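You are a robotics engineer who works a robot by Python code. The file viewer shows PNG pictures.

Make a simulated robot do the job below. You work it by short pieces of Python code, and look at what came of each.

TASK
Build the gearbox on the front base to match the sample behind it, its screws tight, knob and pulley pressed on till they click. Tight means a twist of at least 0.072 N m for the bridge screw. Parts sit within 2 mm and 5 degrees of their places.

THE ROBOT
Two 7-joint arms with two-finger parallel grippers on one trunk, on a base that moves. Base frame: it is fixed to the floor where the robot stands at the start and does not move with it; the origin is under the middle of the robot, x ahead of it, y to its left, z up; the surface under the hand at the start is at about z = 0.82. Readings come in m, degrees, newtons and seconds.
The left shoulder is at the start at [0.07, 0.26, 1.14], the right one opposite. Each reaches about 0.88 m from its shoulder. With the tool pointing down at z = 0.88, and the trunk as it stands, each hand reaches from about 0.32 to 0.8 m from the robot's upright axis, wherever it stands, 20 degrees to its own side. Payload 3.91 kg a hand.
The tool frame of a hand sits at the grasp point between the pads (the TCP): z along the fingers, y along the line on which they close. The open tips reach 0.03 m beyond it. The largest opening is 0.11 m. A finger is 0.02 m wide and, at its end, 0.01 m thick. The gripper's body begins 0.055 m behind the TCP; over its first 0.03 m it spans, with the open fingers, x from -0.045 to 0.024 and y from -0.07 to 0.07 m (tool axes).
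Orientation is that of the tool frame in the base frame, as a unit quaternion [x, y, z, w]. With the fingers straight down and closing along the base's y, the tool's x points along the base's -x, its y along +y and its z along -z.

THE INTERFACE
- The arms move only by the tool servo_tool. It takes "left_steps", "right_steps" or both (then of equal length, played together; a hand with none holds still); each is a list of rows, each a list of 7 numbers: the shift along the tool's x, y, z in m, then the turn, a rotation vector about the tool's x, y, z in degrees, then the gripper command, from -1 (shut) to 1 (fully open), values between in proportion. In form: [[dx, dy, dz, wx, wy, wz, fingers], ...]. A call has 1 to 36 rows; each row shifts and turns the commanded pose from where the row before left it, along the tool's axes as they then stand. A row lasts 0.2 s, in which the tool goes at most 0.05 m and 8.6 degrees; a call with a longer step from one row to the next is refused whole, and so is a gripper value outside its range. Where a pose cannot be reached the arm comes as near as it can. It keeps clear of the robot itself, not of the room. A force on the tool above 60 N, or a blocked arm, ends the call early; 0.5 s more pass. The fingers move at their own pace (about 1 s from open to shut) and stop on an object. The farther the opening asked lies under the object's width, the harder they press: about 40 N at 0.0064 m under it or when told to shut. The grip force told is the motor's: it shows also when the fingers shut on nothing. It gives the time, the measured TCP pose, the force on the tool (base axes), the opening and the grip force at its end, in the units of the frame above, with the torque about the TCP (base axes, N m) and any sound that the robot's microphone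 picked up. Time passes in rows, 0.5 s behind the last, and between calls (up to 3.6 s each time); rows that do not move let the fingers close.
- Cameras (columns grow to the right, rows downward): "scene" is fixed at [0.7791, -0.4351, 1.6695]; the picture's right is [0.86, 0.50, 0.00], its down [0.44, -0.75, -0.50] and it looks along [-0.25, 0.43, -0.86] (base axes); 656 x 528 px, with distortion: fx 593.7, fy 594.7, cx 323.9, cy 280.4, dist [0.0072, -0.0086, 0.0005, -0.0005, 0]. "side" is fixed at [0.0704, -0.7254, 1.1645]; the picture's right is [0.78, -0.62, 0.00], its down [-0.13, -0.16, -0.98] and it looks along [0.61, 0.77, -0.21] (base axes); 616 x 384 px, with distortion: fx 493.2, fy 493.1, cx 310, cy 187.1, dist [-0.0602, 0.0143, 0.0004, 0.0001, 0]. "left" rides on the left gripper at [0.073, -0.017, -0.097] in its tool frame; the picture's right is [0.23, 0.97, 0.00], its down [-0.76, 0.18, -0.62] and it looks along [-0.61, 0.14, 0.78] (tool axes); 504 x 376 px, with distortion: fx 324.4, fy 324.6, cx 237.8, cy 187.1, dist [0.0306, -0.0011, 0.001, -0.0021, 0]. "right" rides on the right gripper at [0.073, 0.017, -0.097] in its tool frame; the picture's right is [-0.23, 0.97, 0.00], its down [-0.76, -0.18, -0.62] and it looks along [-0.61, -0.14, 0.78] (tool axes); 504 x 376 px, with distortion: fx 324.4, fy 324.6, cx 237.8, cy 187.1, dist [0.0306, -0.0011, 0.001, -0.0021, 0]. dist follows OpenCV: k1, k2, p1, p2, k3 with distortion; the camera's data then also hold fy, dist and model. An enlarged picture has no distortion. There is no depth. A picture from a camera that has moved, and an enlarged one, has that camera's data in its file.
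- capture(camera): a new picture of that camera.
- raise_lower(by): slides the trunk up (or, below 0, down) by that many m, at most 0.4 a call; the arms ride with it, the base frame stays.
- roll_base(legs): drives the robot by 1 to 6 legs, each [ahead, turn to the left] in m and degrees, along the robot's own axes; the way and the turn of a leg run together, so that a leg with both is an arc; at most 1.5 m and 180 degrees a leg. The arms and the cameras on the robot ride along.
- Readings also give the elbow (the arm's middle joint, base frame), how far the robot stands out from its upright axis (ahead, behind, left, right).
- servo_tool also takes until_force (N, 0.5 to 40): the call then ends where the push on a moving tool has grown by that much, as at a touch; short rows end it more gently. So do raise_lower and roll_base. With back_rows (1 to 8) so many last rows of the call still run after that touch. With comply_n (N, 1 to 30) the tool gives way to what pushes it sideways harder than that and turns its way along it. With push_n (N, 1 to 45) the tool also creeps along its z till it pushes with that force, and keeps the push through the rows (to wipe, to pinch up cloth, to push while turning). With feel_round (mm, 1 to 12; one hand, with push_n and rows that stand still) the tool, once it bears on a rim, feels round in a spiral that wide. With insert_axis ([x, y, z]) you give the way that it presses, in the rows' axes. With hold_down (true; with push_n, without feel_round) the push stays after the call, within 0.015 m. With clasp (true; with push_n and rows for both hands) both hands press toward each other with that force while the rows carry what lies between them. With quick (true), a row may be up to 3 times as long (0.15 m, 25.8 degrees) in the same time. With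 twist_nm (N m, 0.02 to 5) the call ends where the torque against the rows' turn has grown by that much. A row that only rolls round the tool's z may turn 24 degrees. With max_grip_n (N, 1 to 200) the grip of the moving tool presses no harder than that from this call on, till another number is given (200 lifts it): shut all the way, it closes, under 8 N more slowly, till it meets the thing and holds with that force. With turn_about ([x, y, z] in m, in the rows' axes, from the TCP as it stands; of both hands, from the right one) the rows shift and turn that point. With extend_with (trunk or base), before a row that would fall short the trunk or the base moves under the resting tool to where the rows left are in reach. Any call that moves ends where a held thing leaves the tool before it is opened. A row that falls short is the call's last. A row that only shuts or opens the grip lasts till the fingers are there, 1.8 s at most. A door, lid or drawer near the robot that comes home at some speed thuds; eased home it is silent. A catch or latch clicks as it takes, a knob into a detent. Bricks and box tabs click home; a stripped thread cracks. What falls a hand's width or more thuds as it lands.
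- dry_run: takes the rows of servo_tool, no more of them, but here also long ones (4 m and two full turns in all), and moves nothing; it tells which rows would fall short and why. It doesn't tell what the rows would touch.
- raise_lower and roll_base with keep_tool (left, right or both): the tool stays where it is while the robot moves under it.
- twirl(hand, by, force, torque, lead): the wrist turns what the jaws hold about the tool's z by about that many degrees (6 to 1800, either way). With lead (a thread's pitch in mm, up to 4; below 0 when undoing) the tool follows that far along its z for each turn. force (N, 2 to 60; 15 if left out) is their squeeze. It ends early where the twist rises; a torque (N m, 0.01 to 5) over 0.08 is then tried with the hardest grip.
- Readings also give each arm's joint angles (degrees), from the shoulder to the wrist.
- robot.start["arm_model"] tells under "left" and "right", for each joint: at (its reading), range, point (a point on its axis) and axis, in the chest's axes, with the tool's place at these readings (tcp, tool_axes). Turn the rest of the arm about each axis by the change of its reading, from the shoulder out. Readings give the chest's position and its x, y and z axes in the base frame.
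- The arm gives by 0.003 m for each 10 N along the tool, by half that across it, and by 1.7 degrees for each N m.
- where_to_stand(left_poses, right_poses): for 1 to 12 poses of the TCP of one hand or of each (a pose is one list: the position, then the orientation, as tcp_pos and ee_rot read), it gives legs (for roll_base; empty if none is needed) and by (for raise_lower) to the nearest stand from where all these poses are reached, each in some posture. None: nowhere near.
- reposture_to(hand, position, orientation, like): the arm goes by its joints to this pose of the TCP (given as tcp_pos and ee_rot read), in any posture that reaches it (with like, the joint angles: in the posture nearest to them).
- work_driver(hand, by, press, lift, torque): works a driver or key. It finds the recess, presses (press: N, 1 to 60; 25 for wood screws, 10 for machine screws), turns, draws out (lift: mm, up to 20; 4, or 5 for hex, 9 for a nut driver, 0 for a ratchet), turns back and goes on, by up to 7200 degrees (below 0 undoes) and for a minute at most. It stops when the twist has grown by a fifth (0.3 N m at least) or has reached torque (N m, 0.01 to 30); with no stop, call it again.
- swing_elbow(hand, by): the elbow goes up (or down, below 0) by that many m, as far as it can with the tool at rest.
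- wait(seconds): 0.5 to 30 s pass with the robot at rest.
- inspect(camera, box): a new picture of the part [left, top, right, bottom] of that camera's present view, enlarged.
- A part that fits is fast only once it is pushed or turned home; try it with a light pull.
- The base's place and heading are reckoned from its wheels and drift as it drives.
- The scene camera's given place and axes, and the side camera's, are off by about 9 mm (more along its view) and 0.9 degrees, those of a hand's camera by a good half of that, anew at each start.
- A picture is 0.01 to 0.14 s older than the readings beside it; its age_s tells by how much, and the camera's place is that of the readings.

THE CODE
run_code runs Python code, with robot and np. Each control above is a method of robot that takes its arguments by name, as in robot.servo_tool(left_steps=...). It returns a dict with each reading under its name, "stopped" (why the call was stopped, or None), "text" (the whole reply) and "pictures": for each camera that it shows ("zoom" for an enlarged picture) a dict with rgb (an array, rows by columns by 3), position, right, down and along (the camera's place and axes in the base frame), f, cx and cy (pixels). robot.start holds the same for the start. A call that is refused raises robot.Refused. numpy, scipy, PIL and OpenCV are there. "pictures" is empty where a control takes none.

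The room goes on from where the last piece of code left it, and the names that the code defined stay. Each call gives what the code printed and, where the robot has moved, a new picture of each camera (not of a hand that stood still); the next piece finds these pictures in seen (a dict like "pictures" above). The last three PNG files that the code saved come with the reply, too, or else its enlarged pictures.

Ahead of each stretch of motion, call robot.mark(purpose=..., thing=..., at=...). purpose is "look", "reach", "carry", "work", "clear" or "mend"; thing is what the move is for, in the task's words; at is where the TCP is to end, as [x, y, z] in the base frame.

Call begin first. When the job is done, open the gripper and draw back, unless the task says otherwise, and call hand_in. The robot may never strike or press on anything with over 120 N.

Request:
begin()

```text
The code runs in /workdir/runs/start0.
time: 0.0
left_tcp_pos: [0.567, 0.185, 1.1407]
left_ee_rot: [0.0, 1.0, 0.0, 0.0]
left_contact_force: [-0.6, 0.0, -0.2]
left_ft_torque: [0.02, 0.04, 0.01]
left_gripper_width: 0.1103
left_grip_force: 0.0
left_joint angles: [132.7, 12.8, -120.3, 76.4, -83.6, 44.4, 144.6]
left_elbow: [0.3563, 0.3172, 1.3829]
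right_tcp_pos: [0.5648, -0.3056, 1.0991]
right_ee_rot: [0.0, 1.0, 0.0, 0.0]
right_contact_force: [-0.1, 0.5, -0.2]
right_ft_torque: [0.01, 0.03, 0.0]
right_gripper_width: 0.1101
right_grip_force: 0.1
right_joint angles: [130.9, 27.8, -123.3, 83.1, -83.6, 36.4, 136.7]
right_elbow: [0.3425, -0.4131, 1.357]
trunk travel left (down, up): [-0.65, 0.29]
robot x, y, heading: [-0.0009, -0.0012, -0.1]
stands out: [0.621, 0.284, 0.4, 0.497]
chest position: [0.0002, -0.0015, 1.1394]
chest axes: [[1.0, 0.0, -0.0002], [0.0, 1.0, 0.0001], [0.0002, -0.0001, 1.0]]
at 0 s; pictures: scene, right, left, side
```

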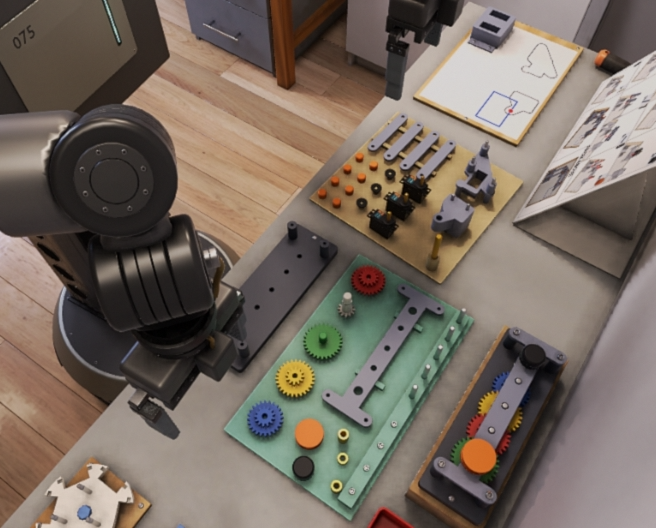

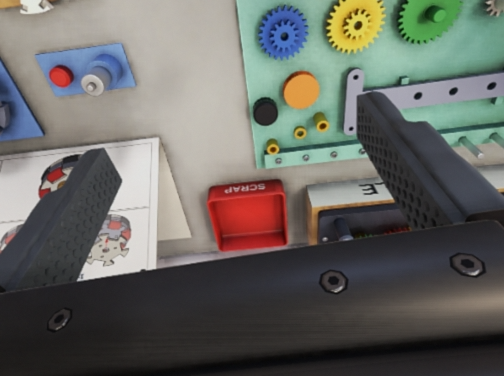

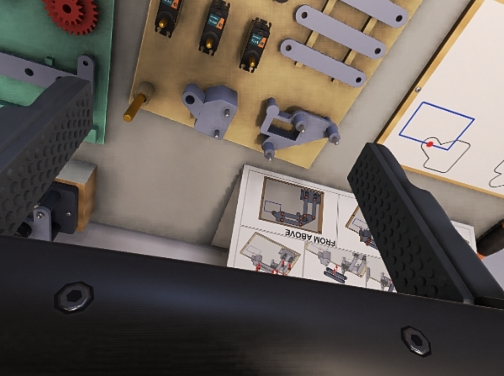

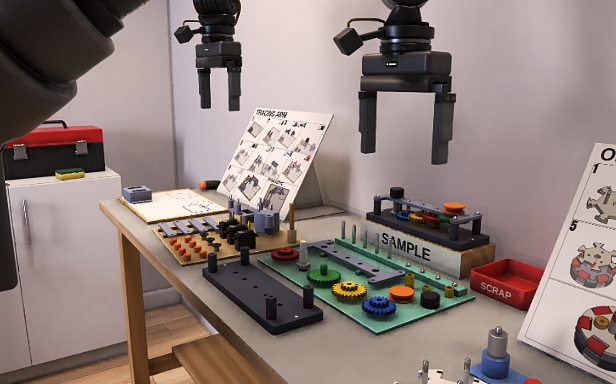

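```python
from PIL import Image
import cv2
print(robot.start.keys())
print(robot.start['text'] if 'text' in robot.start else '')
for k,p in robot.start['pictures'].items():
    print(k,{a:(b if a!='rgb' else b.shape) for a,b in p.items()})
def zoom(cam,box,name):
    r=robot.inspect(camera=cam,box=box)
    p=r['pictures']['zoom']
    Image.fromarray(p['rgb']).save(name)
    return p
z1=zoom('scene',[400,310,580,528],'z1.png')
z2=zoom('scene',[215,240,485,528],'z2.png')
z3=zoom('scene',[205,210,355,380],'z3.png')
print({a:(b if a!='rgb' else b.shape) for a,b in z1.items()})
```

```text
dict_keys(['stopped', 'text', 'time', 'left_tcp_pos', 'left_ee_rot', 'left_contact_force', 'left_ft_torque', 'left_gripper_width', 'left_grip_force', 'left_joint angles', 'left_elbow', 'right_tcp_pos', 'right_ee_rot', 'right_contact_force', 'right_ft_torque', 'right_gripper_width', 'right_grip_force', 'right_joint angles', 'right_elbow', 'trunk travel left (down, up)', 'robot x, y, heading', 'stands out', 'chest position', 'chest axes', 'pictures', 'arm_model'])
time: 0.0
left_tcp_pos: [0.567, 0.185, 1.1407]
left_ee_rot: [0.0, 1.0, 0.0, 0.0]
left_contact_force: [-0.6, 0.0, -0.2]
left_ft_torque: [0.02, 0.04, 0.01]
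left_gripper_width: 0.1103
left_grip_force: 0.0
left_joint angles: [132.7, 12.8, -120.3, 76.4, -83.6, 44.4, 144.6]
left_elbow: [0.3563, 0.3172, 1.3829]
right_tcp_pos: [0.5648, -0.3056, 1.0991]
right_ee_rot: [0.0, 1.0, 0.0, 0.0]
right_contact_force: [-0.1, 0.5, -0.2]
right_ft_torque: [0.01, 0.03, 0.0]
right_gripper_width: 0.1101
right_grip_force: 0.1
right_joint angles: [130.9, 27.8, -123.3, 83.1, -83.6, 36.4, 136.7]
right_elbow: [0.3425, -0.4131, 1.357]
trunk travel left (down, up): [-0.65, 0.29]
robot x, y, heading: [-0.0009, -0.0012, -0.1]
stands out: [0.621, 0.284, 0.4, 0.497]
chest position: [0.0002, -0.0015, 1.1394]
chest axes: [[1.0, 0.0, -0.0002], [0.0, 1.0, 0.0001], [0.0002, -0.0001, 1.0]]
scene {'position': array([ 0.7791, -0.4351,  1.6695]), 'right': array([0.8632, 0.5048, 0.    ]), 'down': array([ 0.4362, -0.7458, -0.5036]), 'along': array([-0.2542,  0.4347, -0.8639]), 'f': 593.7, 'cx': 323.9, 'cy': 280.4, 'fy': 594.7, 'dist': array([ 0.0072, -0.0086,  0.0005, -0.0005,  0.    ]), 'model': 'radial', 'age_s': 0.045, 'rgb': (528, 656, 3)}
right {'position': array([ 0.4924, -0.2874,  1.1958]), 'right': array([ 0.2273,  0.9738, -0.0013]), 'down': array([ 0.7623, -0.1771,  0.6225]), 'along': array([ 0.606 , -0.1425, -0.7826]), 'f': 324.4, 'cx': 237.8, 'cy': 187.1, 'fy': 324.6, 'dist': array([ 0.0306, -0.0011,  0.001 , -0.0021,  0.    ]), 'model': 'radial', 'age_s': 0.03, 'rgb': (376, 504, 3)}
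left {'position': array([0.493 , 0.1669, 1.2373]), 'right': array([-2.278e-01,  9.737e-01,  4.000e-04]), 'down': array([0.7615, 0.1779, 0.6232]), 'along': array([ 0.6068,  0.1423, -0.782 ]), 'f': 324.4, 'cx': 237.8, 'cy': 187.1, 'fy': 324.6, 'dist': array([ 0.0306, -0.0011,  0.001 , -0.0021,  0.    ]), 'model': 'radial', 'age_s': 0.019, 'rgb': (376, 504, 3)}
side {'position': array([ 0.0704, -0.7254,  1.1645]), 'right': array([ 0.7819, -0.6234,  0.    ]), 'down': array([-0.1283, -0.1609, -0.9786]), 'along': array([ 0.6101,  0.7652, -0.2058]), 'f': 493.2, 'cx': 310.0, 'cy': 187.1, 'fy': 493.1, 'dist': array([-0.0602,  0.0143,  0.0004,  0.0001,  0.    ]), 'model': 'radial', 'age_s': 0.075, 'rgb': (384, 616, 3)}
{'position': array([ 0.7791, -0.4351,  1.6695]), 'right': array([0.8632, 0.5048, 0.    ]), 'down': array([ 0.4362, -0.7458, -0.5036]), 'along': array([-0.2542,  0.4347, -0.8639]), 'f': 1441.0, 'cx': -75.1, 'cy': -71.6, 'age_s': 0.045, 'rgb': (527, 656, 3)}
at 0 s; pictures: z1.png, z2.png, z3.png
```

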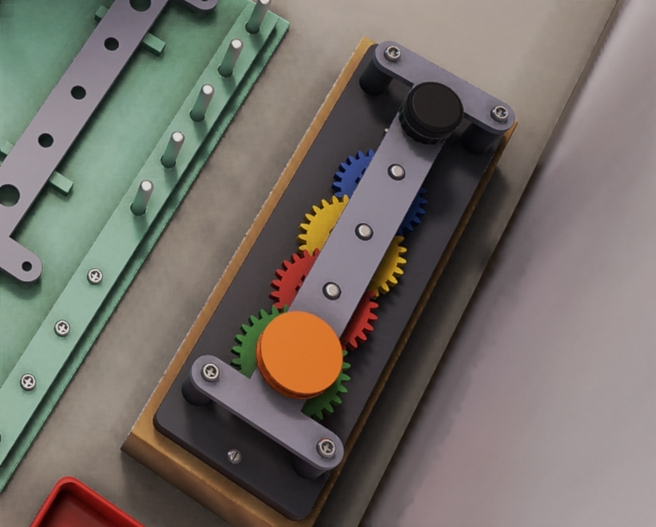

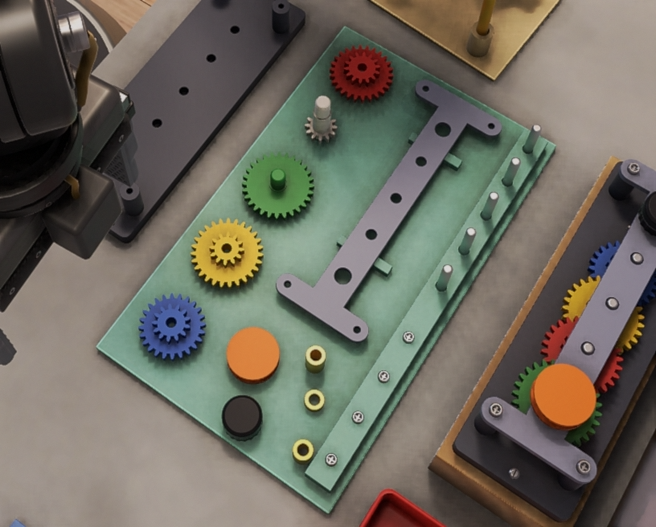

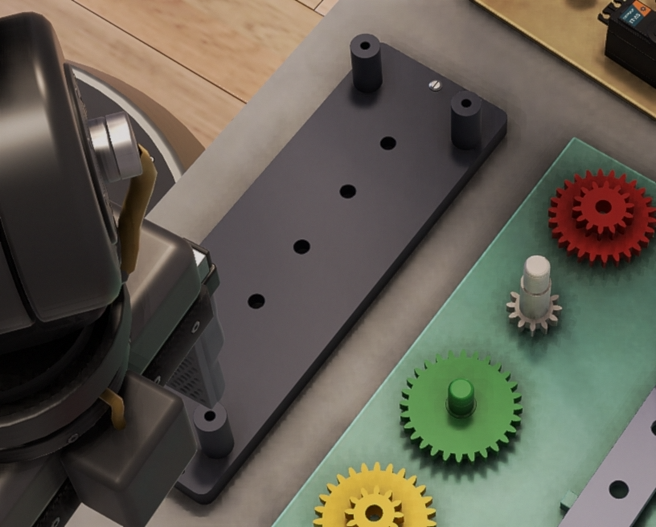

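```python
z4=zoom('side',[355,175,505,275],'z1.png')
z5=zoom('side',[250,210,400,320],'z2.png')
z6=zoom('side',[340,240,490,345],'z3.png')
```

```text
at 0 s; pictures: z1.png, z2.png, z3.png
```

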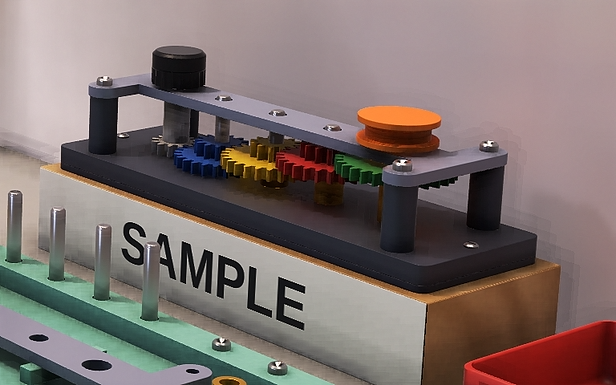

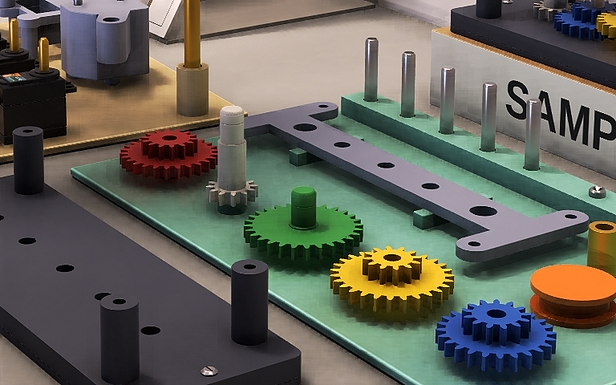

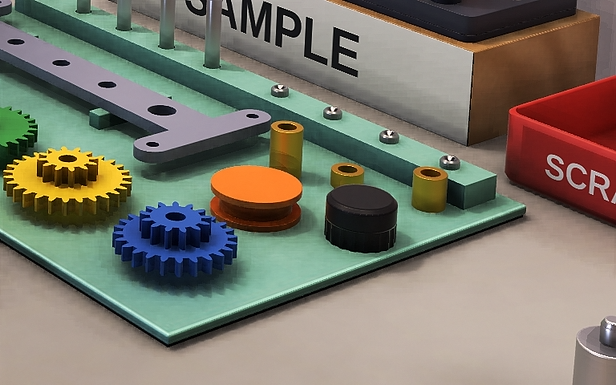

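```python
z=zoom('side',[385,195,445,240],'z1.png')
z=zoom('side',[420,195,490,250],'z2.png')
z=zoom('right',[0,0,200,150],'z3.png')
```

```text
at 0 s; pictures: z1.png, z2.png, z3.png
```

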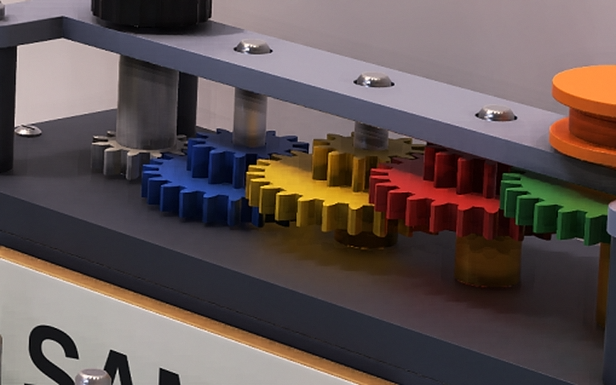

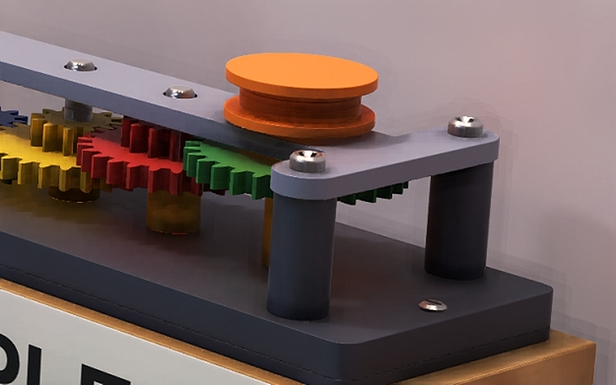

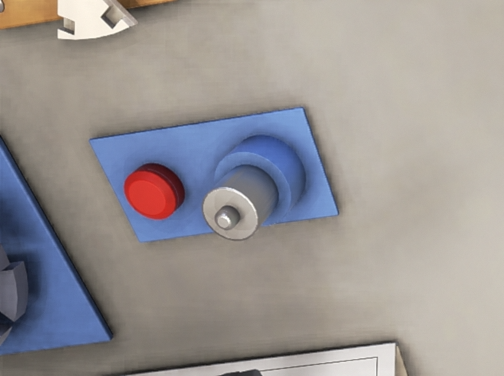

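```python
z=zoom('side',[100,90,340,280],'z1.png')
z=zoom('side',[400,230,616,384],'z2.png')
z=zoom('right',[230,0,504,200],'z3.png')
```

```text
at 0 s; pictures: z1.png, z2.png, z3.png
```

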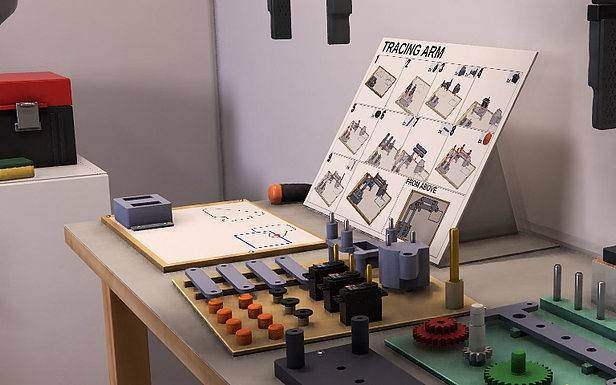

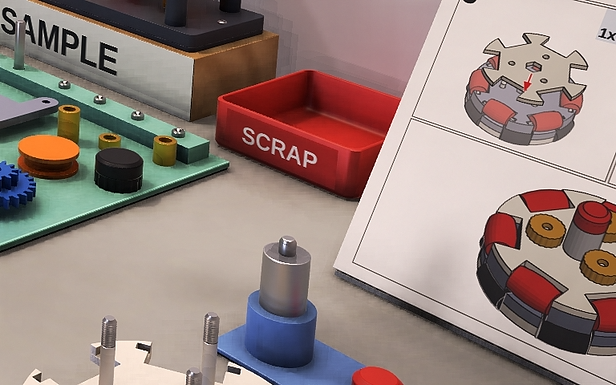

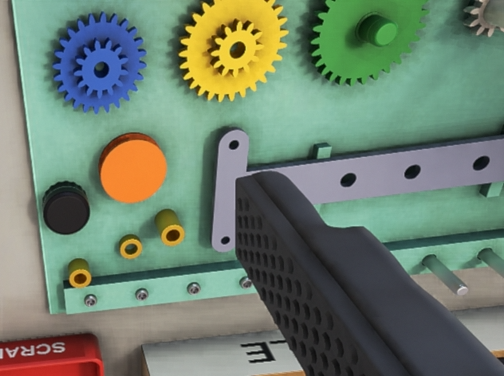

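```python
import time
z=zoom('side',[330,212,400,272],'z1.png')
z=zoom('side',[268,232,348,292],'z2.png')
z=zoom('side',[385,260,475,320],'z3.png')
print(robot.start['arm_model'])
```

```text
{'left': {'at': [132.67, 12.84, -120.32, 76.4, -83.65, 44.36, 144.64], 'range': [[-66.0, 170.0], [-23.0, 147.0], [-147.0, 147.0], [2.0, 144.0], [-84.0, 84.0], [-115.0, 115.0], [-172.0, 172.0]], 'point': [[0.0698, 0.1879, 0.0001], [0.0698, 0.2602, 0.0001], [0.1511, 0.2855, 0.0751], [0.356, 0.3183, 0.2427], [0.5222, 0.1534, 0.2461], [0.5664, 0.1847, 0.1906], [0.5664, 0.1847, 0.1356]], 'axis': [[0.0, -1.0, 0.0001], [-0.6779, 0.0, 0.7352], [-0.7168, -0.2223, -0.6609], [0.5027, 0.4922, -0.7107], [-0.5831, -0.414, -0.6991], [-0.5787, 0.8155, -0.0002], [-0.0001, 0.0002, 1.0]], 'slides': [False, False, False, False, False, False, False], 'tcp': [0.5664, 0.1847, 0.0006], 'tool_axes': [[-1.0, -0.0001, -0.0001], [-0.0001, 1.0, -0.0002], [0.0001, -0.0002, -1.0]]}, 'right': {'at': [130.88, 27.79, -123.28, 83.1, -83.65, 36.45, 136.7], 'range': [[-66.0, 170.0], [-23.0, 147.0], [-147.0, 147.0], [2.0, 144.0], [-84.0, 84.0], [-115.0, 115.0], [-172.0, 172.0]], 'point': [[0.0698, -0.1877, 0.0001], [0.0698, -0.2601, 0.0001], [0.1457, -0.313, 0.0658], [0.3431, -0.4136, 0.2143], [0.5305, -0.2733, 0.2121], [0.5641, -0.3048, 0.1497], [0.5641, -0.3048, 0.0947]], 'axis': [[0.0, -1.0, 0.0001], [0.6546, 0.0, -0.756], [0.6688, -0.4662, 0.5791], [-0.3539, 0.4854, 0.7995], [0.5854, -0.5517, 0.5941], [0.6858, 0.7278, 0.0], [0.0001, 0.0, -1.0]], 'slides': [False, False, False, False, False, False, False], 'tcp': [0.5641, -0.3048, -0.0403], 'tool_axes': [[-1.0, 0.0001, -0.0001], [0.0001, 1.0, 0.0], [0.0001, 0.0, -1.0]]}}
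at 0 s; pictures: z1.png, z2.png, z3.png
```

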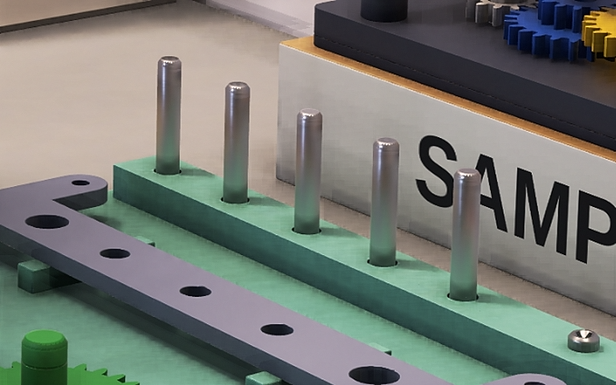

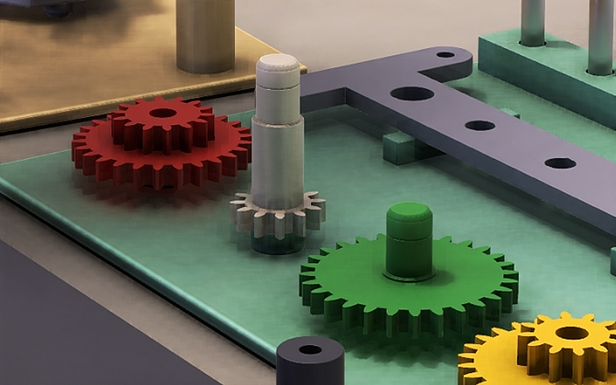

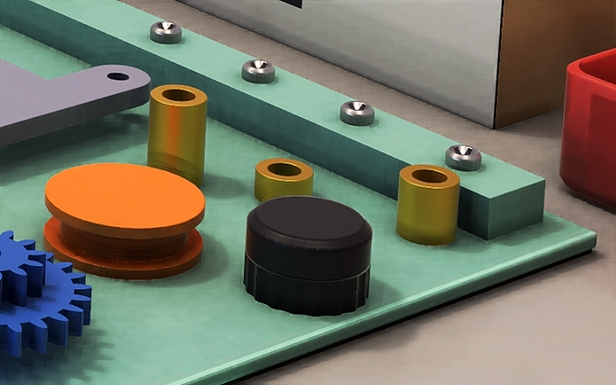

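```python
import pickle, os
from scipy.spatial.transform import Rotation as Rot
from scipy.optimize import least_squares
from PIL import ImageDraw
SZ={'scene':(656,528),'side':(616,384),'left':(504,376),'right':(504,376)}
F0={k:(p['f'],p['cx'],p['cy']) for k,p in robot.start['pictures'].items()}
def mosaic(cam,box,s=6.0):
    W,H=SZ[cam]; f0,cx0,cy0=F0[cam]
    l,t,r,b=box
    tw,th=W/s,H/s
    nx=max(1,int(np.ceil((r-l-tw)/(tw*0.88)))+1); ny=max(1,int(np.ceil((b-t-th)/(th*0.88)))+1)
    f=f0*s; cx=(cx0-l)*s; cy=(cy0-t)*s
    ow,oh=int((r-l)*s),int((b-t)*s)
    acc=np.zeros((oh,ow,3),np.float32); wt=np.zeros((oh,ow),np.float32)
    xs=np.linspace(l,r-tw,nx) if nx>1 else [min(max((l+r-tw)/2,0),W-tw)]
    ys=np.linspace(t,b-th,ny) if ny>1 else [min(max((t+b-th)/2,0),H-th)]
    for y in ys:
        for x in xs:
            p=robot.inspect(camera=cam,box=[float(x),float(y),float(x+tw),float(y+th)])['pictures']['zoom']
            k=f/p['f']
            M=np.array([[k,0,cx-k*p['cx']],[0,k,cy-k*p['cy']]])
            h,w=p['rgb'].shape[:2]
            wy=np.minimum(np.arange(h)+0.1,np.arange(h)[::-1]+0.1); wx=np.minimum(np.arange(w)+0.1,np.arange(w)[::-1]+0.1)
            ww=(np.minimum(wy[:,None],40)*np.minimum(wx[None,:],40)).astype(np.float32)
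            im=cv2.warpAffine(p['rgb'].astype(np.float32),M,(ow,oh),flags=cv2.INTER_CUBIC,borderMode=cv2.BORDER_REPLICATE)
            w2=cv2.warpAffine(ww,M,(ow,oh))
            acc+=im*w2[...,None]; wt+=w2
    img=np.clip(acc/np.maximum(wt,1e-6)[...,None],0,255).astype(np.uint8)
    return dict(cam=cam,rgb=img,f=f,cx=cx,cy=cy,position=np.array(p['position']),right=np.array(p['right']),down=np.array(p['down']),along=np.array(p['along']))
t0=time.time()
r=robot.inspect(camera='scene',box=[300,300,409.33,388]); print(r['text']); print(r.keys()); print({a:(b if a!='rgb' else b.shape) for a,b in r['pictures']['zoom'].items()})
V={}
V['scene0']=mosaic('scene',[210,205,580,528])
print(time.time()-t0)
V['side0']=mosaic('side',[195,178,505,345])
print(time.time()-t0)
V['right0']=mosaic('right',[225,0,504,255],4)
V['left0']=mosaic('left',[0,0,170,245],4)
print(time.time()-t0)
for k in V: Image.fromarray(V[k]['rgb']).save(k+'.png'); print(k,V[k]['rgb'].shape)
print(os.getcwd())
```

```text
6.00 times; it has an f, cx and cy of its own
dict_keys(['stopped', 'text', '6.00 times; it has an f, cx and cy of its own', 'pictures'])
{'position': array([ 0.7791, -0.4351,  1.6695]), 'right': array([0.8632, 0.5048, 0.    ]), 'down': array([ 0.4362, -0.7458, -0.5036]), 'along': array([-0.2542,  0.4347, -0.8639]), 'f': 3562.6, 'cx': 143.5, 'cy': -117.2, 'age_s': 0.045, 'rgb': (527, 656, 3)}
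46.51197600364685
60.23666715621948
73.15661478042603
scene0 (1938, 2220, 3)
side0 (1002, 1860, 3)
right0 (1020, 1116, 3)
left0 (980, 680, 3)
/workdir/runs/start0
at 0 s; pictures: side0.png, right0.png, left0.png
```

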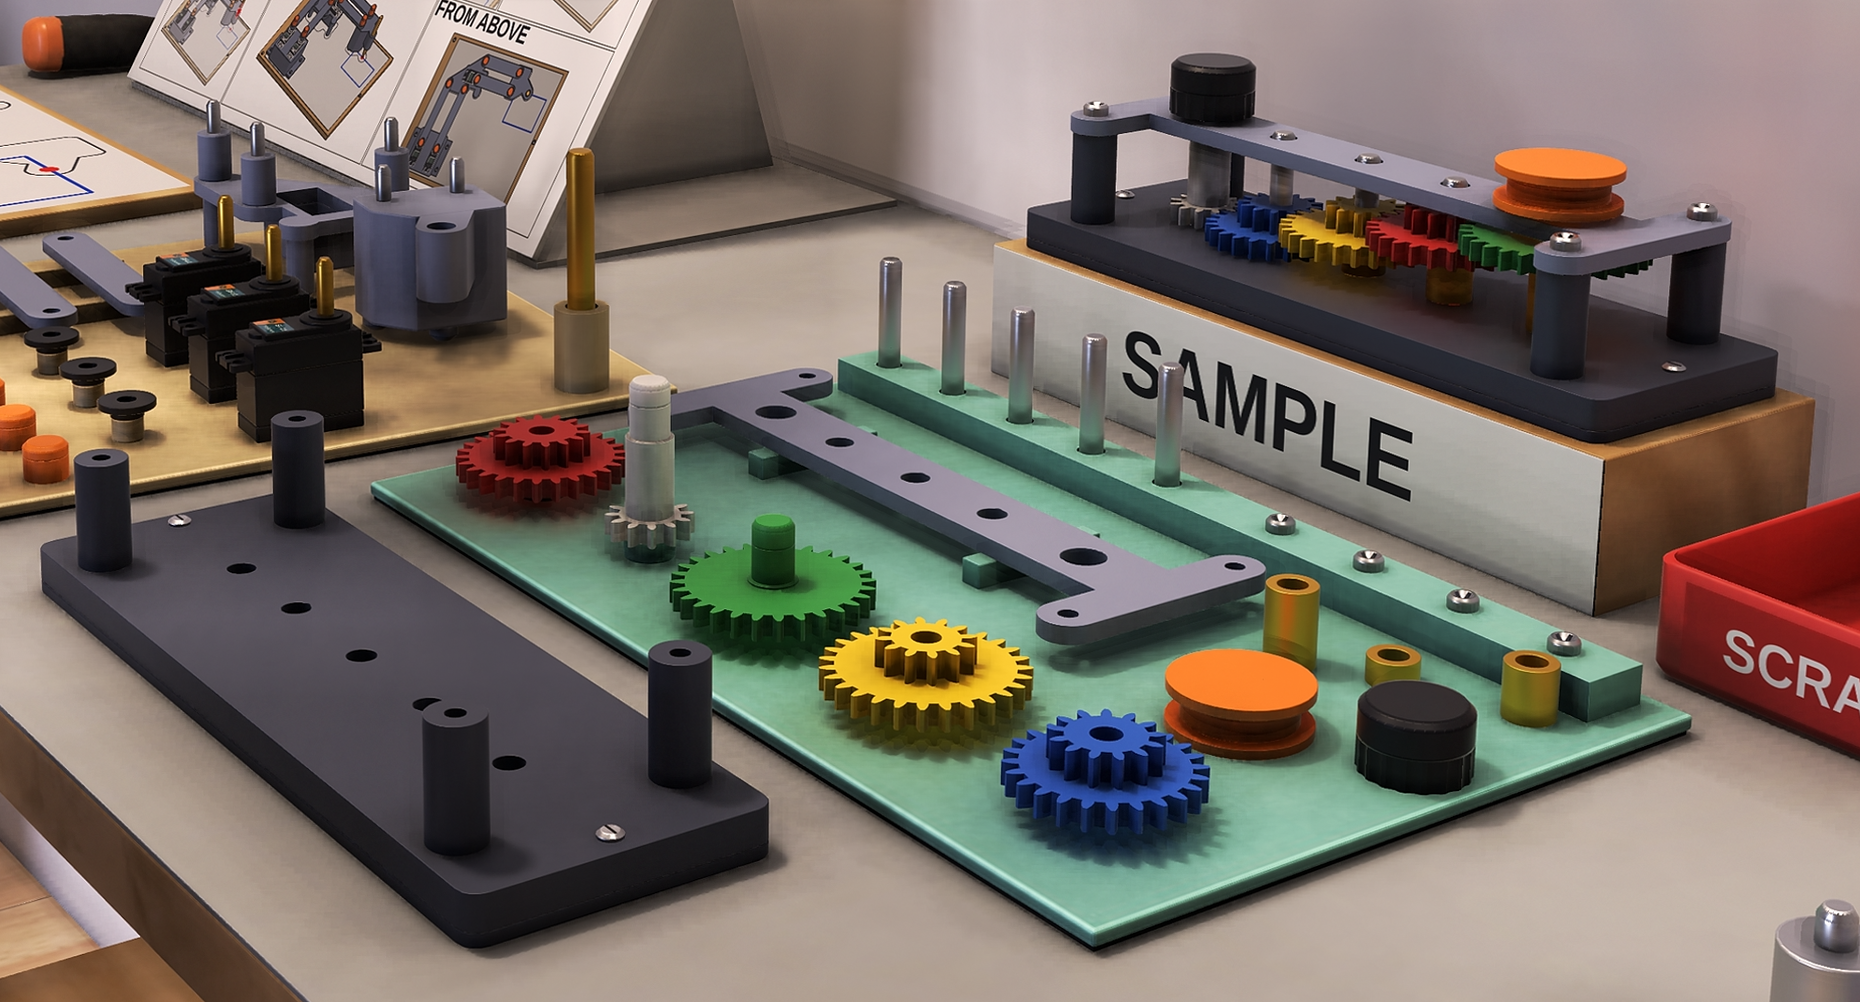

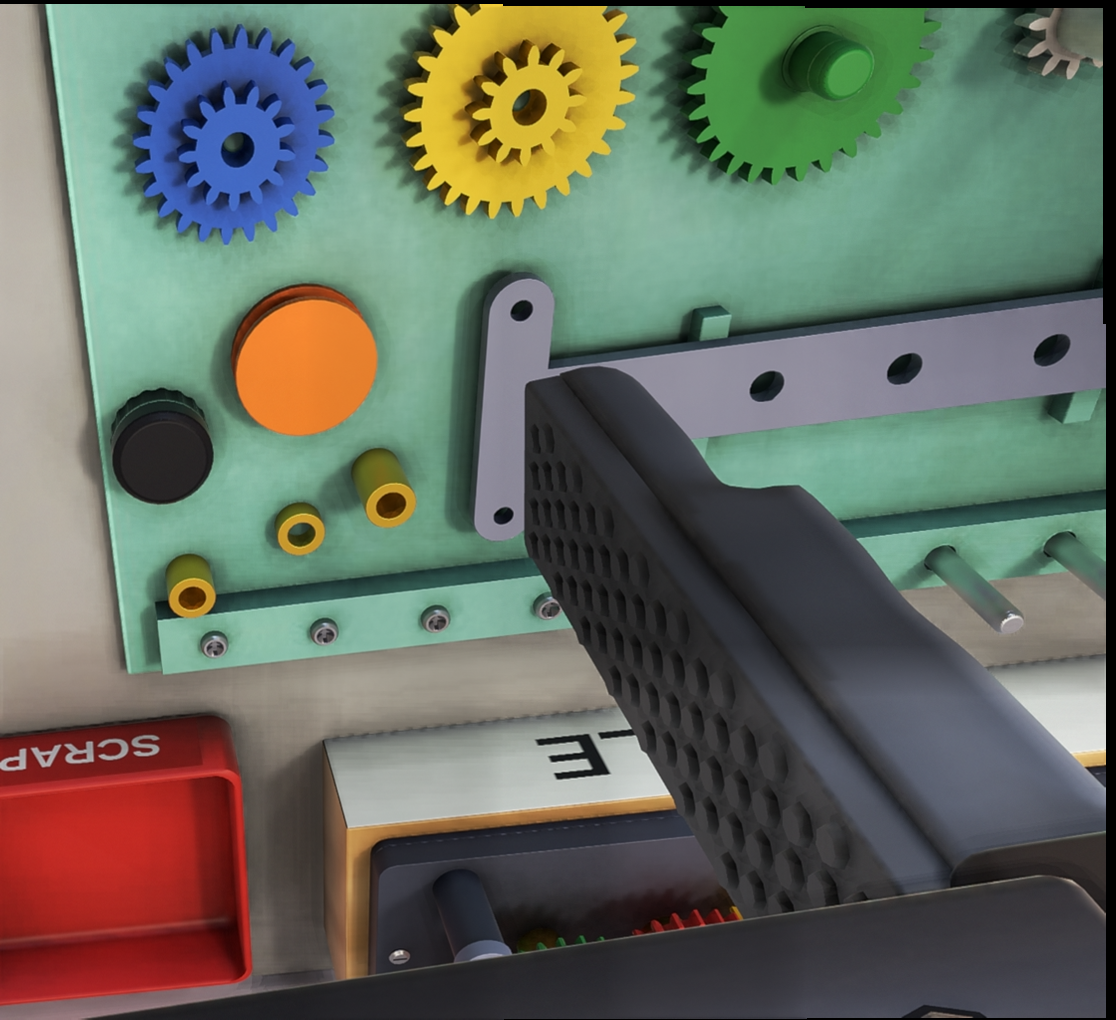

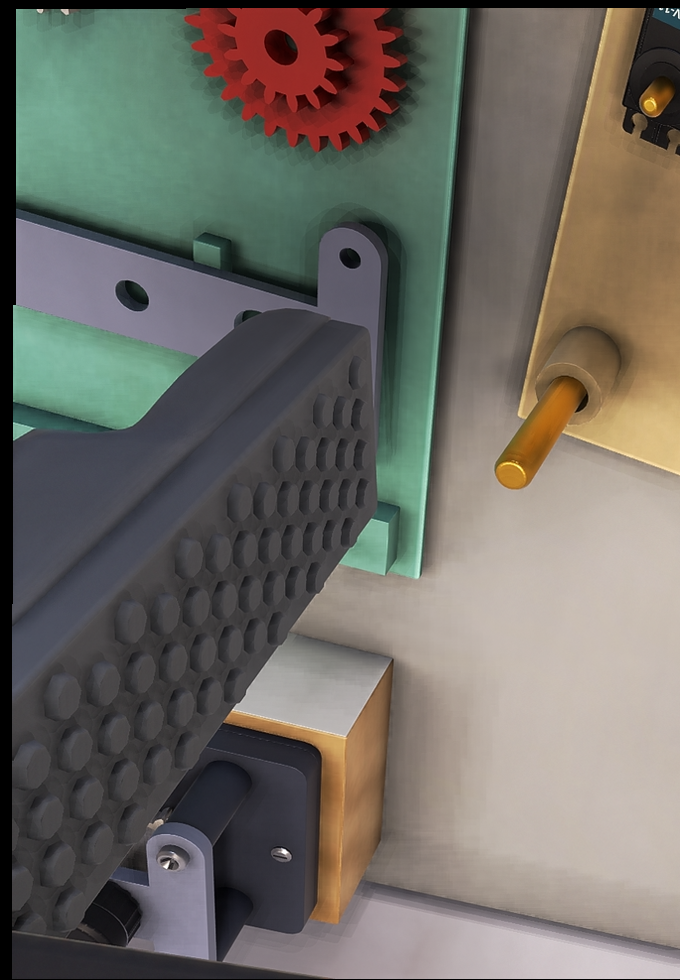

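View /workdir/runs/start0/scene0.png

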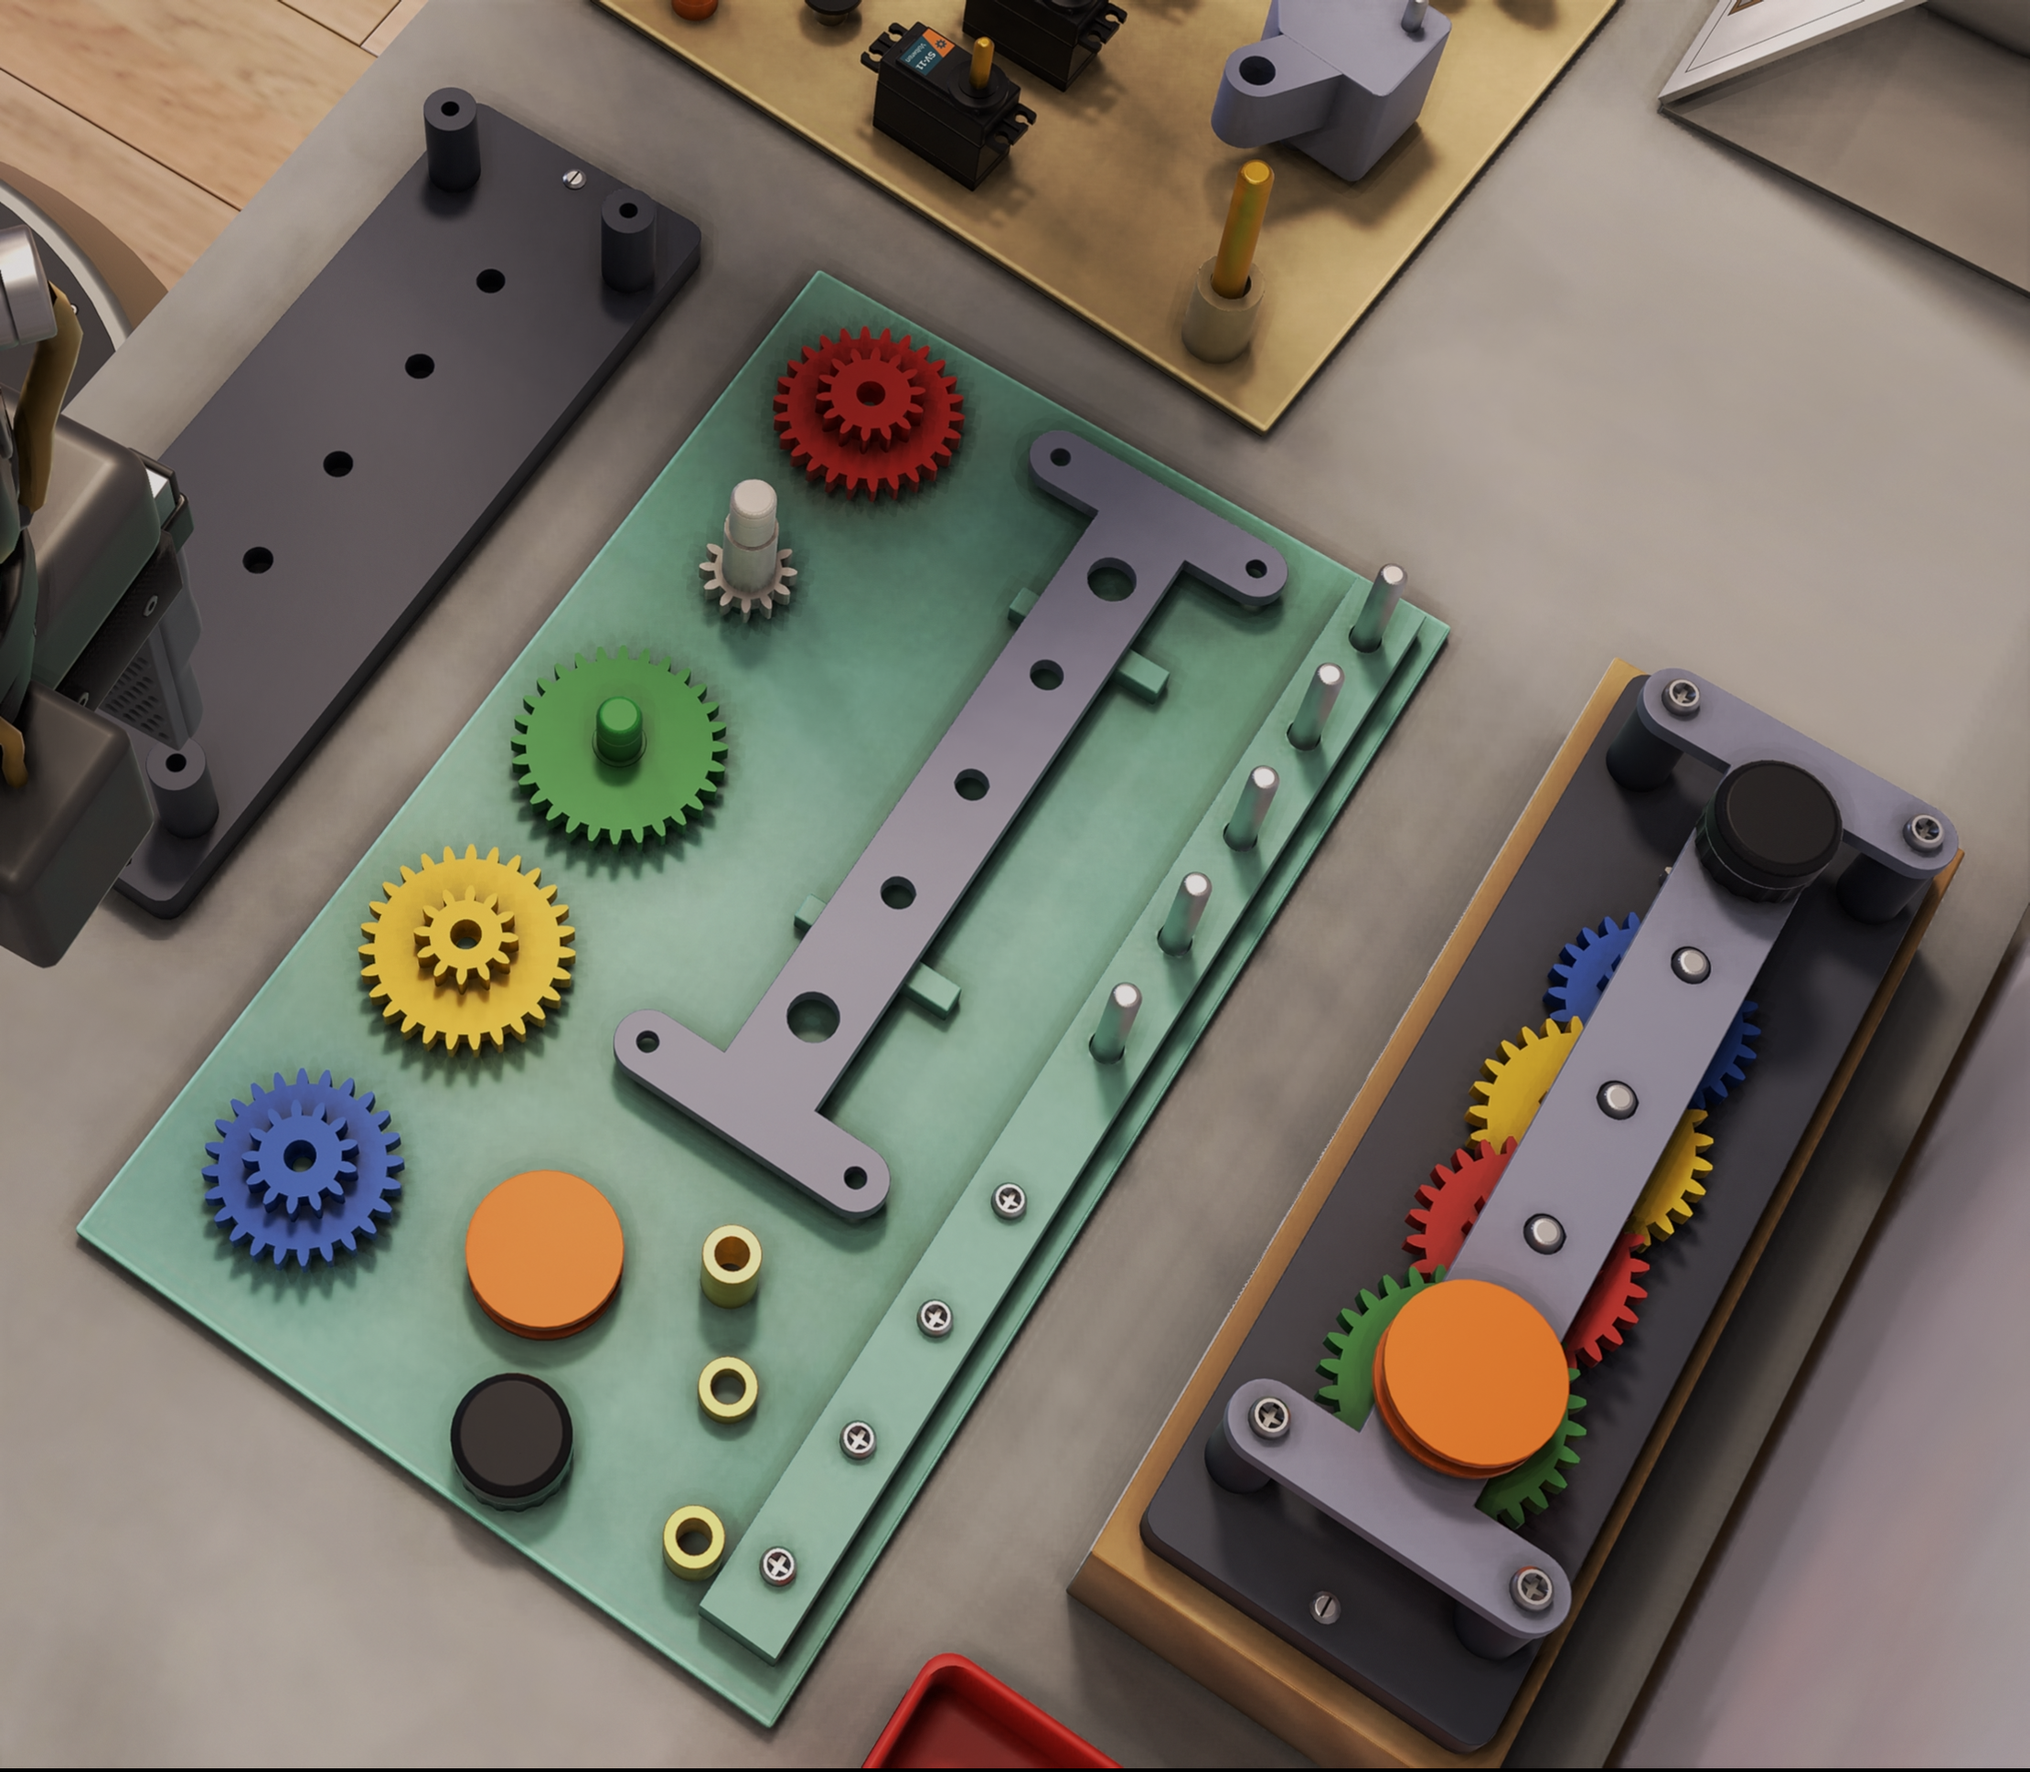

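```python
from scipy.ndimage import map_coordinates, gaussian_filter
k=2220/2053
OB={}
OB['scene0']={n:(u*k,v*k) for n,(u,v) in dict(PLn=(455,110),PLf=(636,213),PRf=(178,771),H1=(496,284),H2=(424,370),H3=(342,469),H4=(261,566),
 red=(880,398),white=(762,504),green=(626,721),yellow=(471,944),blue=(303,1168),BLn=(1072,462),BLf=(1270,575),B1=(1124,586),B2=(1058,682),B3=(983,793),B4=(908,903),B5=(822,1028),BRn=(655,1053),BRf=(865,1191),
 A1=(1409,581),A2=(1345,682),A3=(1280,786),A4=(1210,894),A5=(1138,1006),R1=(1381,645),R2=(1319,743),R3=(1254,845),R4=(1188,950),R5=(1120,1059),S1=(1020,1212),S2=(945,1332),S3=(867,1454),S4=(786,1583),
 tall=(740,1268),short=(736,1402),mid=(701,1553),pulley=(551,1263),knob=(517,1444),M1=(828,274),M3=(778,1744),M4=(78,1243),
 sLn=(1701,703),sRn=(1284,1432),sRf=(1550,1605),s2=(1711,974),s3=(1637,1111),s4=(1563,1246),sknob=(1797,822),spulley=(1493,1387),rk1=(707,1622),rk2=(783,1677)).items()}
OB['side0']=dict(PLn=(102,457),PLf=(297,418),PRn=(455,712),PRf=(680,653),H1=(241,568),H2=(296,608),H3=(361,655),H4=(428,704),H5=(509,763),red=(541,430),white=(650,381),green=(773,520),yellow=(926,637),blue=(1106,734),
 BLf=(808,376),B1=(775,412),B2=(839,442),B3=(915,477),B4=(991,513),B5=(1083,556),BRn=(1066,613),BRf=(1234,566),A1=(890,260),A2=(954,284),A3=(1022,310),A4=(1095,337),A5=(1171,365),R1=(888,363),R2=(952,390),R3=(1019,419),R4=(1091,450),R5=(1167,482),
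 S1=(1280,517),S2=(1368,555),S3=(1463,595),S4=(1564,637),tall=(1292,583),short=(1393,655),mid=(1531,661),pulley=(1241,678),knob=(1416,706),M1=(372,484),M3=(1691,716),M4=(1095,938),
 sLn=(1095,104),sRn=(1566,236),sRf=(1702,206),s2=(1283,131),s3=(1369,155),s4=(1455,178),sknob=(1213,61),spulley=(1561,162),rk1=(1589,683),rk2=(1642,664))
OB['right0']=dict(blue=(237,149),yellow=(529,107),green=(847,73),pulley=(306,366),knob=(162,457),tall=(391,504),short=(301,533),mid=(191,598),S4=(215,647),S3=(324,634),S2=(436,621),S1=(548,608),BRn=(521,311),BRf=(503,516),B4=(767,386),B3=(904,369),B2=(1052,350),A5=(1011,623),M3=(128,673),rk1=(159,619),rk2=(163,674))
OB['left0']=dict(red=(281,47),BLn=(350,258),B2=(132,295),sLn=(169,862))
CAL={c:np.zeros(6) for c in SZ}
def campose(v,cal=None):
    c=(cal or CAL)[v['cam']]
    R=np.stack([v['right'],v['down'],v['along']],1)
    u,_,w=np.linalg.svd(R); R=u@w
    return v['position']+R@c[:3], R@Rot.from_rotvec(c[3:]).as_matrix()
def proj(v,X,cal=None):
    p,R=campose(v,cal); q=(np.asarray(X)-p)@R
    return np.stack([v['f']*q[...,0]/q[...,2]+v['cx'],v['f']*q[...,1]/q[...,2]+v['cy']],-1)
def ray(v,uv,cal=None):
    p,R=campose(v,cal); d=R@np.array([(uv[0]-v['cx'])/v['f'],(uv[1]-v['cy'])/v['f'],1]); return p,d/np.linalg.norm(d)
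def onz(v,uv,z):
    p,d=ray(v,uv); return p+d*(z-p[2])/d[2]
def tri(rs):
    A=np.zeros((3,3));b=np.zeros(3)
    for p,d in rs:
        M=np.eye(3)-np.outer(d,d);A+=M;b+=M@p
    return np.linalg.solve(A,b)
P={}
names=sorted({n for o in OB.values() for n in o})
for n in names:
    rs=[ray(V[k],OB[k][n]) for k in OB if n in OB[k]]
    if len(rs)>1: P[n]=tri(rs)
LEVEL=[['PLn','PLf','PRf','PRn'],['H1','H2','H3','H4','H5'],['BLn','BLf','B1','B2','B3','B4','B5','BRn','BRf'],['A1','A2','A3','A4','A5'],['R1','R2','R3','R4','R5','rk1','rk2'],['S1','S2','S3','S4'],['M1','M3','M4'],['red','yellow','blue']]
P['PRn']=onz(V['side0'],OB['side0']['PRn'],P['PRf'][2]);P['H5']=onz(V['side0'],OB['side0']['H5'],P['H4'][2])
def BA(verbose=True):
    ns=list(P); cs=list(SZ)
    x0=np.concatenate([CAL[c] for c in cs]+[P[n] for n in ns])
    def res(x):
        cal={c:x[6*i:6*i+6] for i,c in enumerate(cs)}; X=dict(zip(ns,x[24:].reshape(-1,3)))
        r=[]
        for c in cs:
            s=1 if c in('scene','side') else .55
            r+=list(cal[c][:3]/(0.006*s))+list(cal[c][3:]/(np.radians(.6)*s))
        for k,o in OB.items():
            nn=[n for n in o if n in X]
            r+=list(((proj(V[k],np.array([X[n] for n in nn]),cal)-np.array([o[n] for n in nn]))/1.0).ravel())
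        for g in LEVEL:
            z=np.array([X[n][2] for n in g if n in X]); r+=list((z-z.mean())/0.0001)
        return np.array(r)
    s=least_squares(res,x0,loss='soft_l1',x_scale=0.001)
    for i,c in enumerate(cs): CAL[c]=s.x[6*i:6*i+6]
    for n,X in zip(ns,s.x[24:].reshape(-1,3)): P[n]=X
    if verbose:
        for c in cs: print(c,np.round(CAL[c][:3]*1000,1),np.round(np.degrees(CAL[c][3:]),2))
        for k,o in OB.items(): print(k,np.sqrt(np.mean([np.sum((proj(V[k],P[n])-o[n])**2) for n in o if n in P])))
BA()
for n in P: print(n,np.round(P[n]*1000,1))
```

```text
scene [-2.8  5.2  5.4] [-0.19  0.46  0.85]
side [ 0.8 -4.1 -3.4] [-0.26  0.31 -0.05]
left [0.5 0.5 6.9] [ 0.    0.19 -0.11]
right [ 0.1  0.4 -5.7] [ 0.34  0.31 -0.17]
scene0 0.760694895706313
side0 0.7257269066833283
right0 55.519260548450276
left0 0.23060917388838909
A1 [760.6  15.7 876.9]
A2 [757.5 -20.2 876.9]
A3 [754.6 -56.  876.9]
A4 [751.2 -92.2 877. ]
A5 [ 747.8 -128.   877. ]
B1 [690.9  -3.7 840.5]
B2 [687.7 -39.6 840.5]
B3 [684.5 -79.5 840.6]
B4 [ 681.1 -117.5  840.6]
B5 [ 677.3 -159.5  840.6]
BLf [725.2  19.3 840.5]
BLn [661.1  25.  840.6]
BRf [ 706.9 -192.4  840.5]
BRn [ 642.7 -186.7  840.6]
H1 [485.   -0.9 835.2]
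H2 [481.8 -36.9 835.2]
H3 [478.4 -76.8 835.3]
H4 [ 475.  -114.7  835.3]
M1 [567.1  55.9 826. ]
M3 [ 749.2 -317.4  826. ]
M4 [ 536.1 -299.1  825.9]
PLf [519.5  22.3 868.3]
PLn [455.6  27.8 868.3]
PRf [ 500.8 -189.5  868.3]
R1 [760.7  15.8 838.4]
R2 [757.6 -20.2 838.4]
R3 [754.3 -56.4 838.4]
R4 [751.3 -92.4 838.4]
R5 [ 748.4 -128.4  838.4]
S1 [ 743.5 -178.6  842.4]
S2 [ 740.5 -214.6  842.3]
S3 [ 737.3 -250.6  842.3]
S4 [ 734.2 -286.6  842.4]
blue [ 581.4 -259.   848.3]
green [ 594.1 -115.8  858.8]
knob [ 662.5 -291.4  844.4]
mid [ 713.3 -290.8  842.7]
pulley [ 646.4 -247.1  840.9]
red [605.1  12.8 848.3]
rk1 [ 721.9 -303.1  838.4]
rk2 [ 743.6 -305.2  838.4]
s2 [863.8 -74.  925.5]
s3 [ 860.6 -113.9  925.2]
s4 [ 857.2 -151.9  925.4]
sLn [837.2  -9.4 927.3]
sRf [ 882.9 -226.6  927.4]
sRn [ 818.9 -221.2  927.6]
short [ 702.9 -253.4  834.4]
sknob [866.3 -37.8 944.3]
spulley [ 853.8 -193.9  939.8]
tall [ 689.6 -227.7  850.7]
white [599.8 -51.2 882.6]
yellow [ 587.7 -186.8  848.3]
PRn [ 437.4 -183.1  868.3]
H5 [ 471.4 -156.9  835.2]
at 0 s; pictures: none, as the robot has not moved
```

```python
for n,uv in OB['right0'].items(): print(n,np.round(proj(V['right0'],P[n])-uv,1))
d=lambda a,b:round(np.linalg.norm(P[a]-P[b])*1000,2)
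print([d(f'H{i}',f'H{i+1}') for i in range(1,5)],[d(f'B{i}',f'B{i+1}') for i in range(1,5)],[d(f'R{i}',f'R{i+1}') for i in range(1,5)],d('PLn','PLf'),d('PLf','PRf'),d('BLf','BRf'))
```

```text
blue [-0.2 -0.1]
yellow [-0.3 -0.2]
green [ 0.6 -0.1]
pulley [-0.2  3.5]
knob [1.7 0.3]
tall [-0.3  0.6]
short [0.  0.4]
mid [ 0.9 -0.7]
S4 [-0.6  0.2]
S3 [0.4 0.3]
S2 [0.  0.7]
S1 [1.4 0.6]
BRn [ 0.2 -0.9]
BRf [ 0.  -0.6]
B4 [-0.4 -0.3]
B3 [ 0.1 -0.3]
B2 [-0.3 -0.7]
A5 [-252.9   26.9]
M3 [ 0.8 -0.9]
rk1 [-1.3  0.2]
rk2 [-0.2 -0.9]
[np.float64(36.17), np.float64(40.0), np.float64(38.09), np.float64(42.28)] [np.float64(35.97), np.float64(40.11), np.float64(38.09), np.float64(42.24)] [np.float64(36.1), np.float64(36.32), np.float64(36.14), np.float64(36.07)] 64.22 212.62 212.43
at 0 s; pictures: none, as the robot has not moved
```

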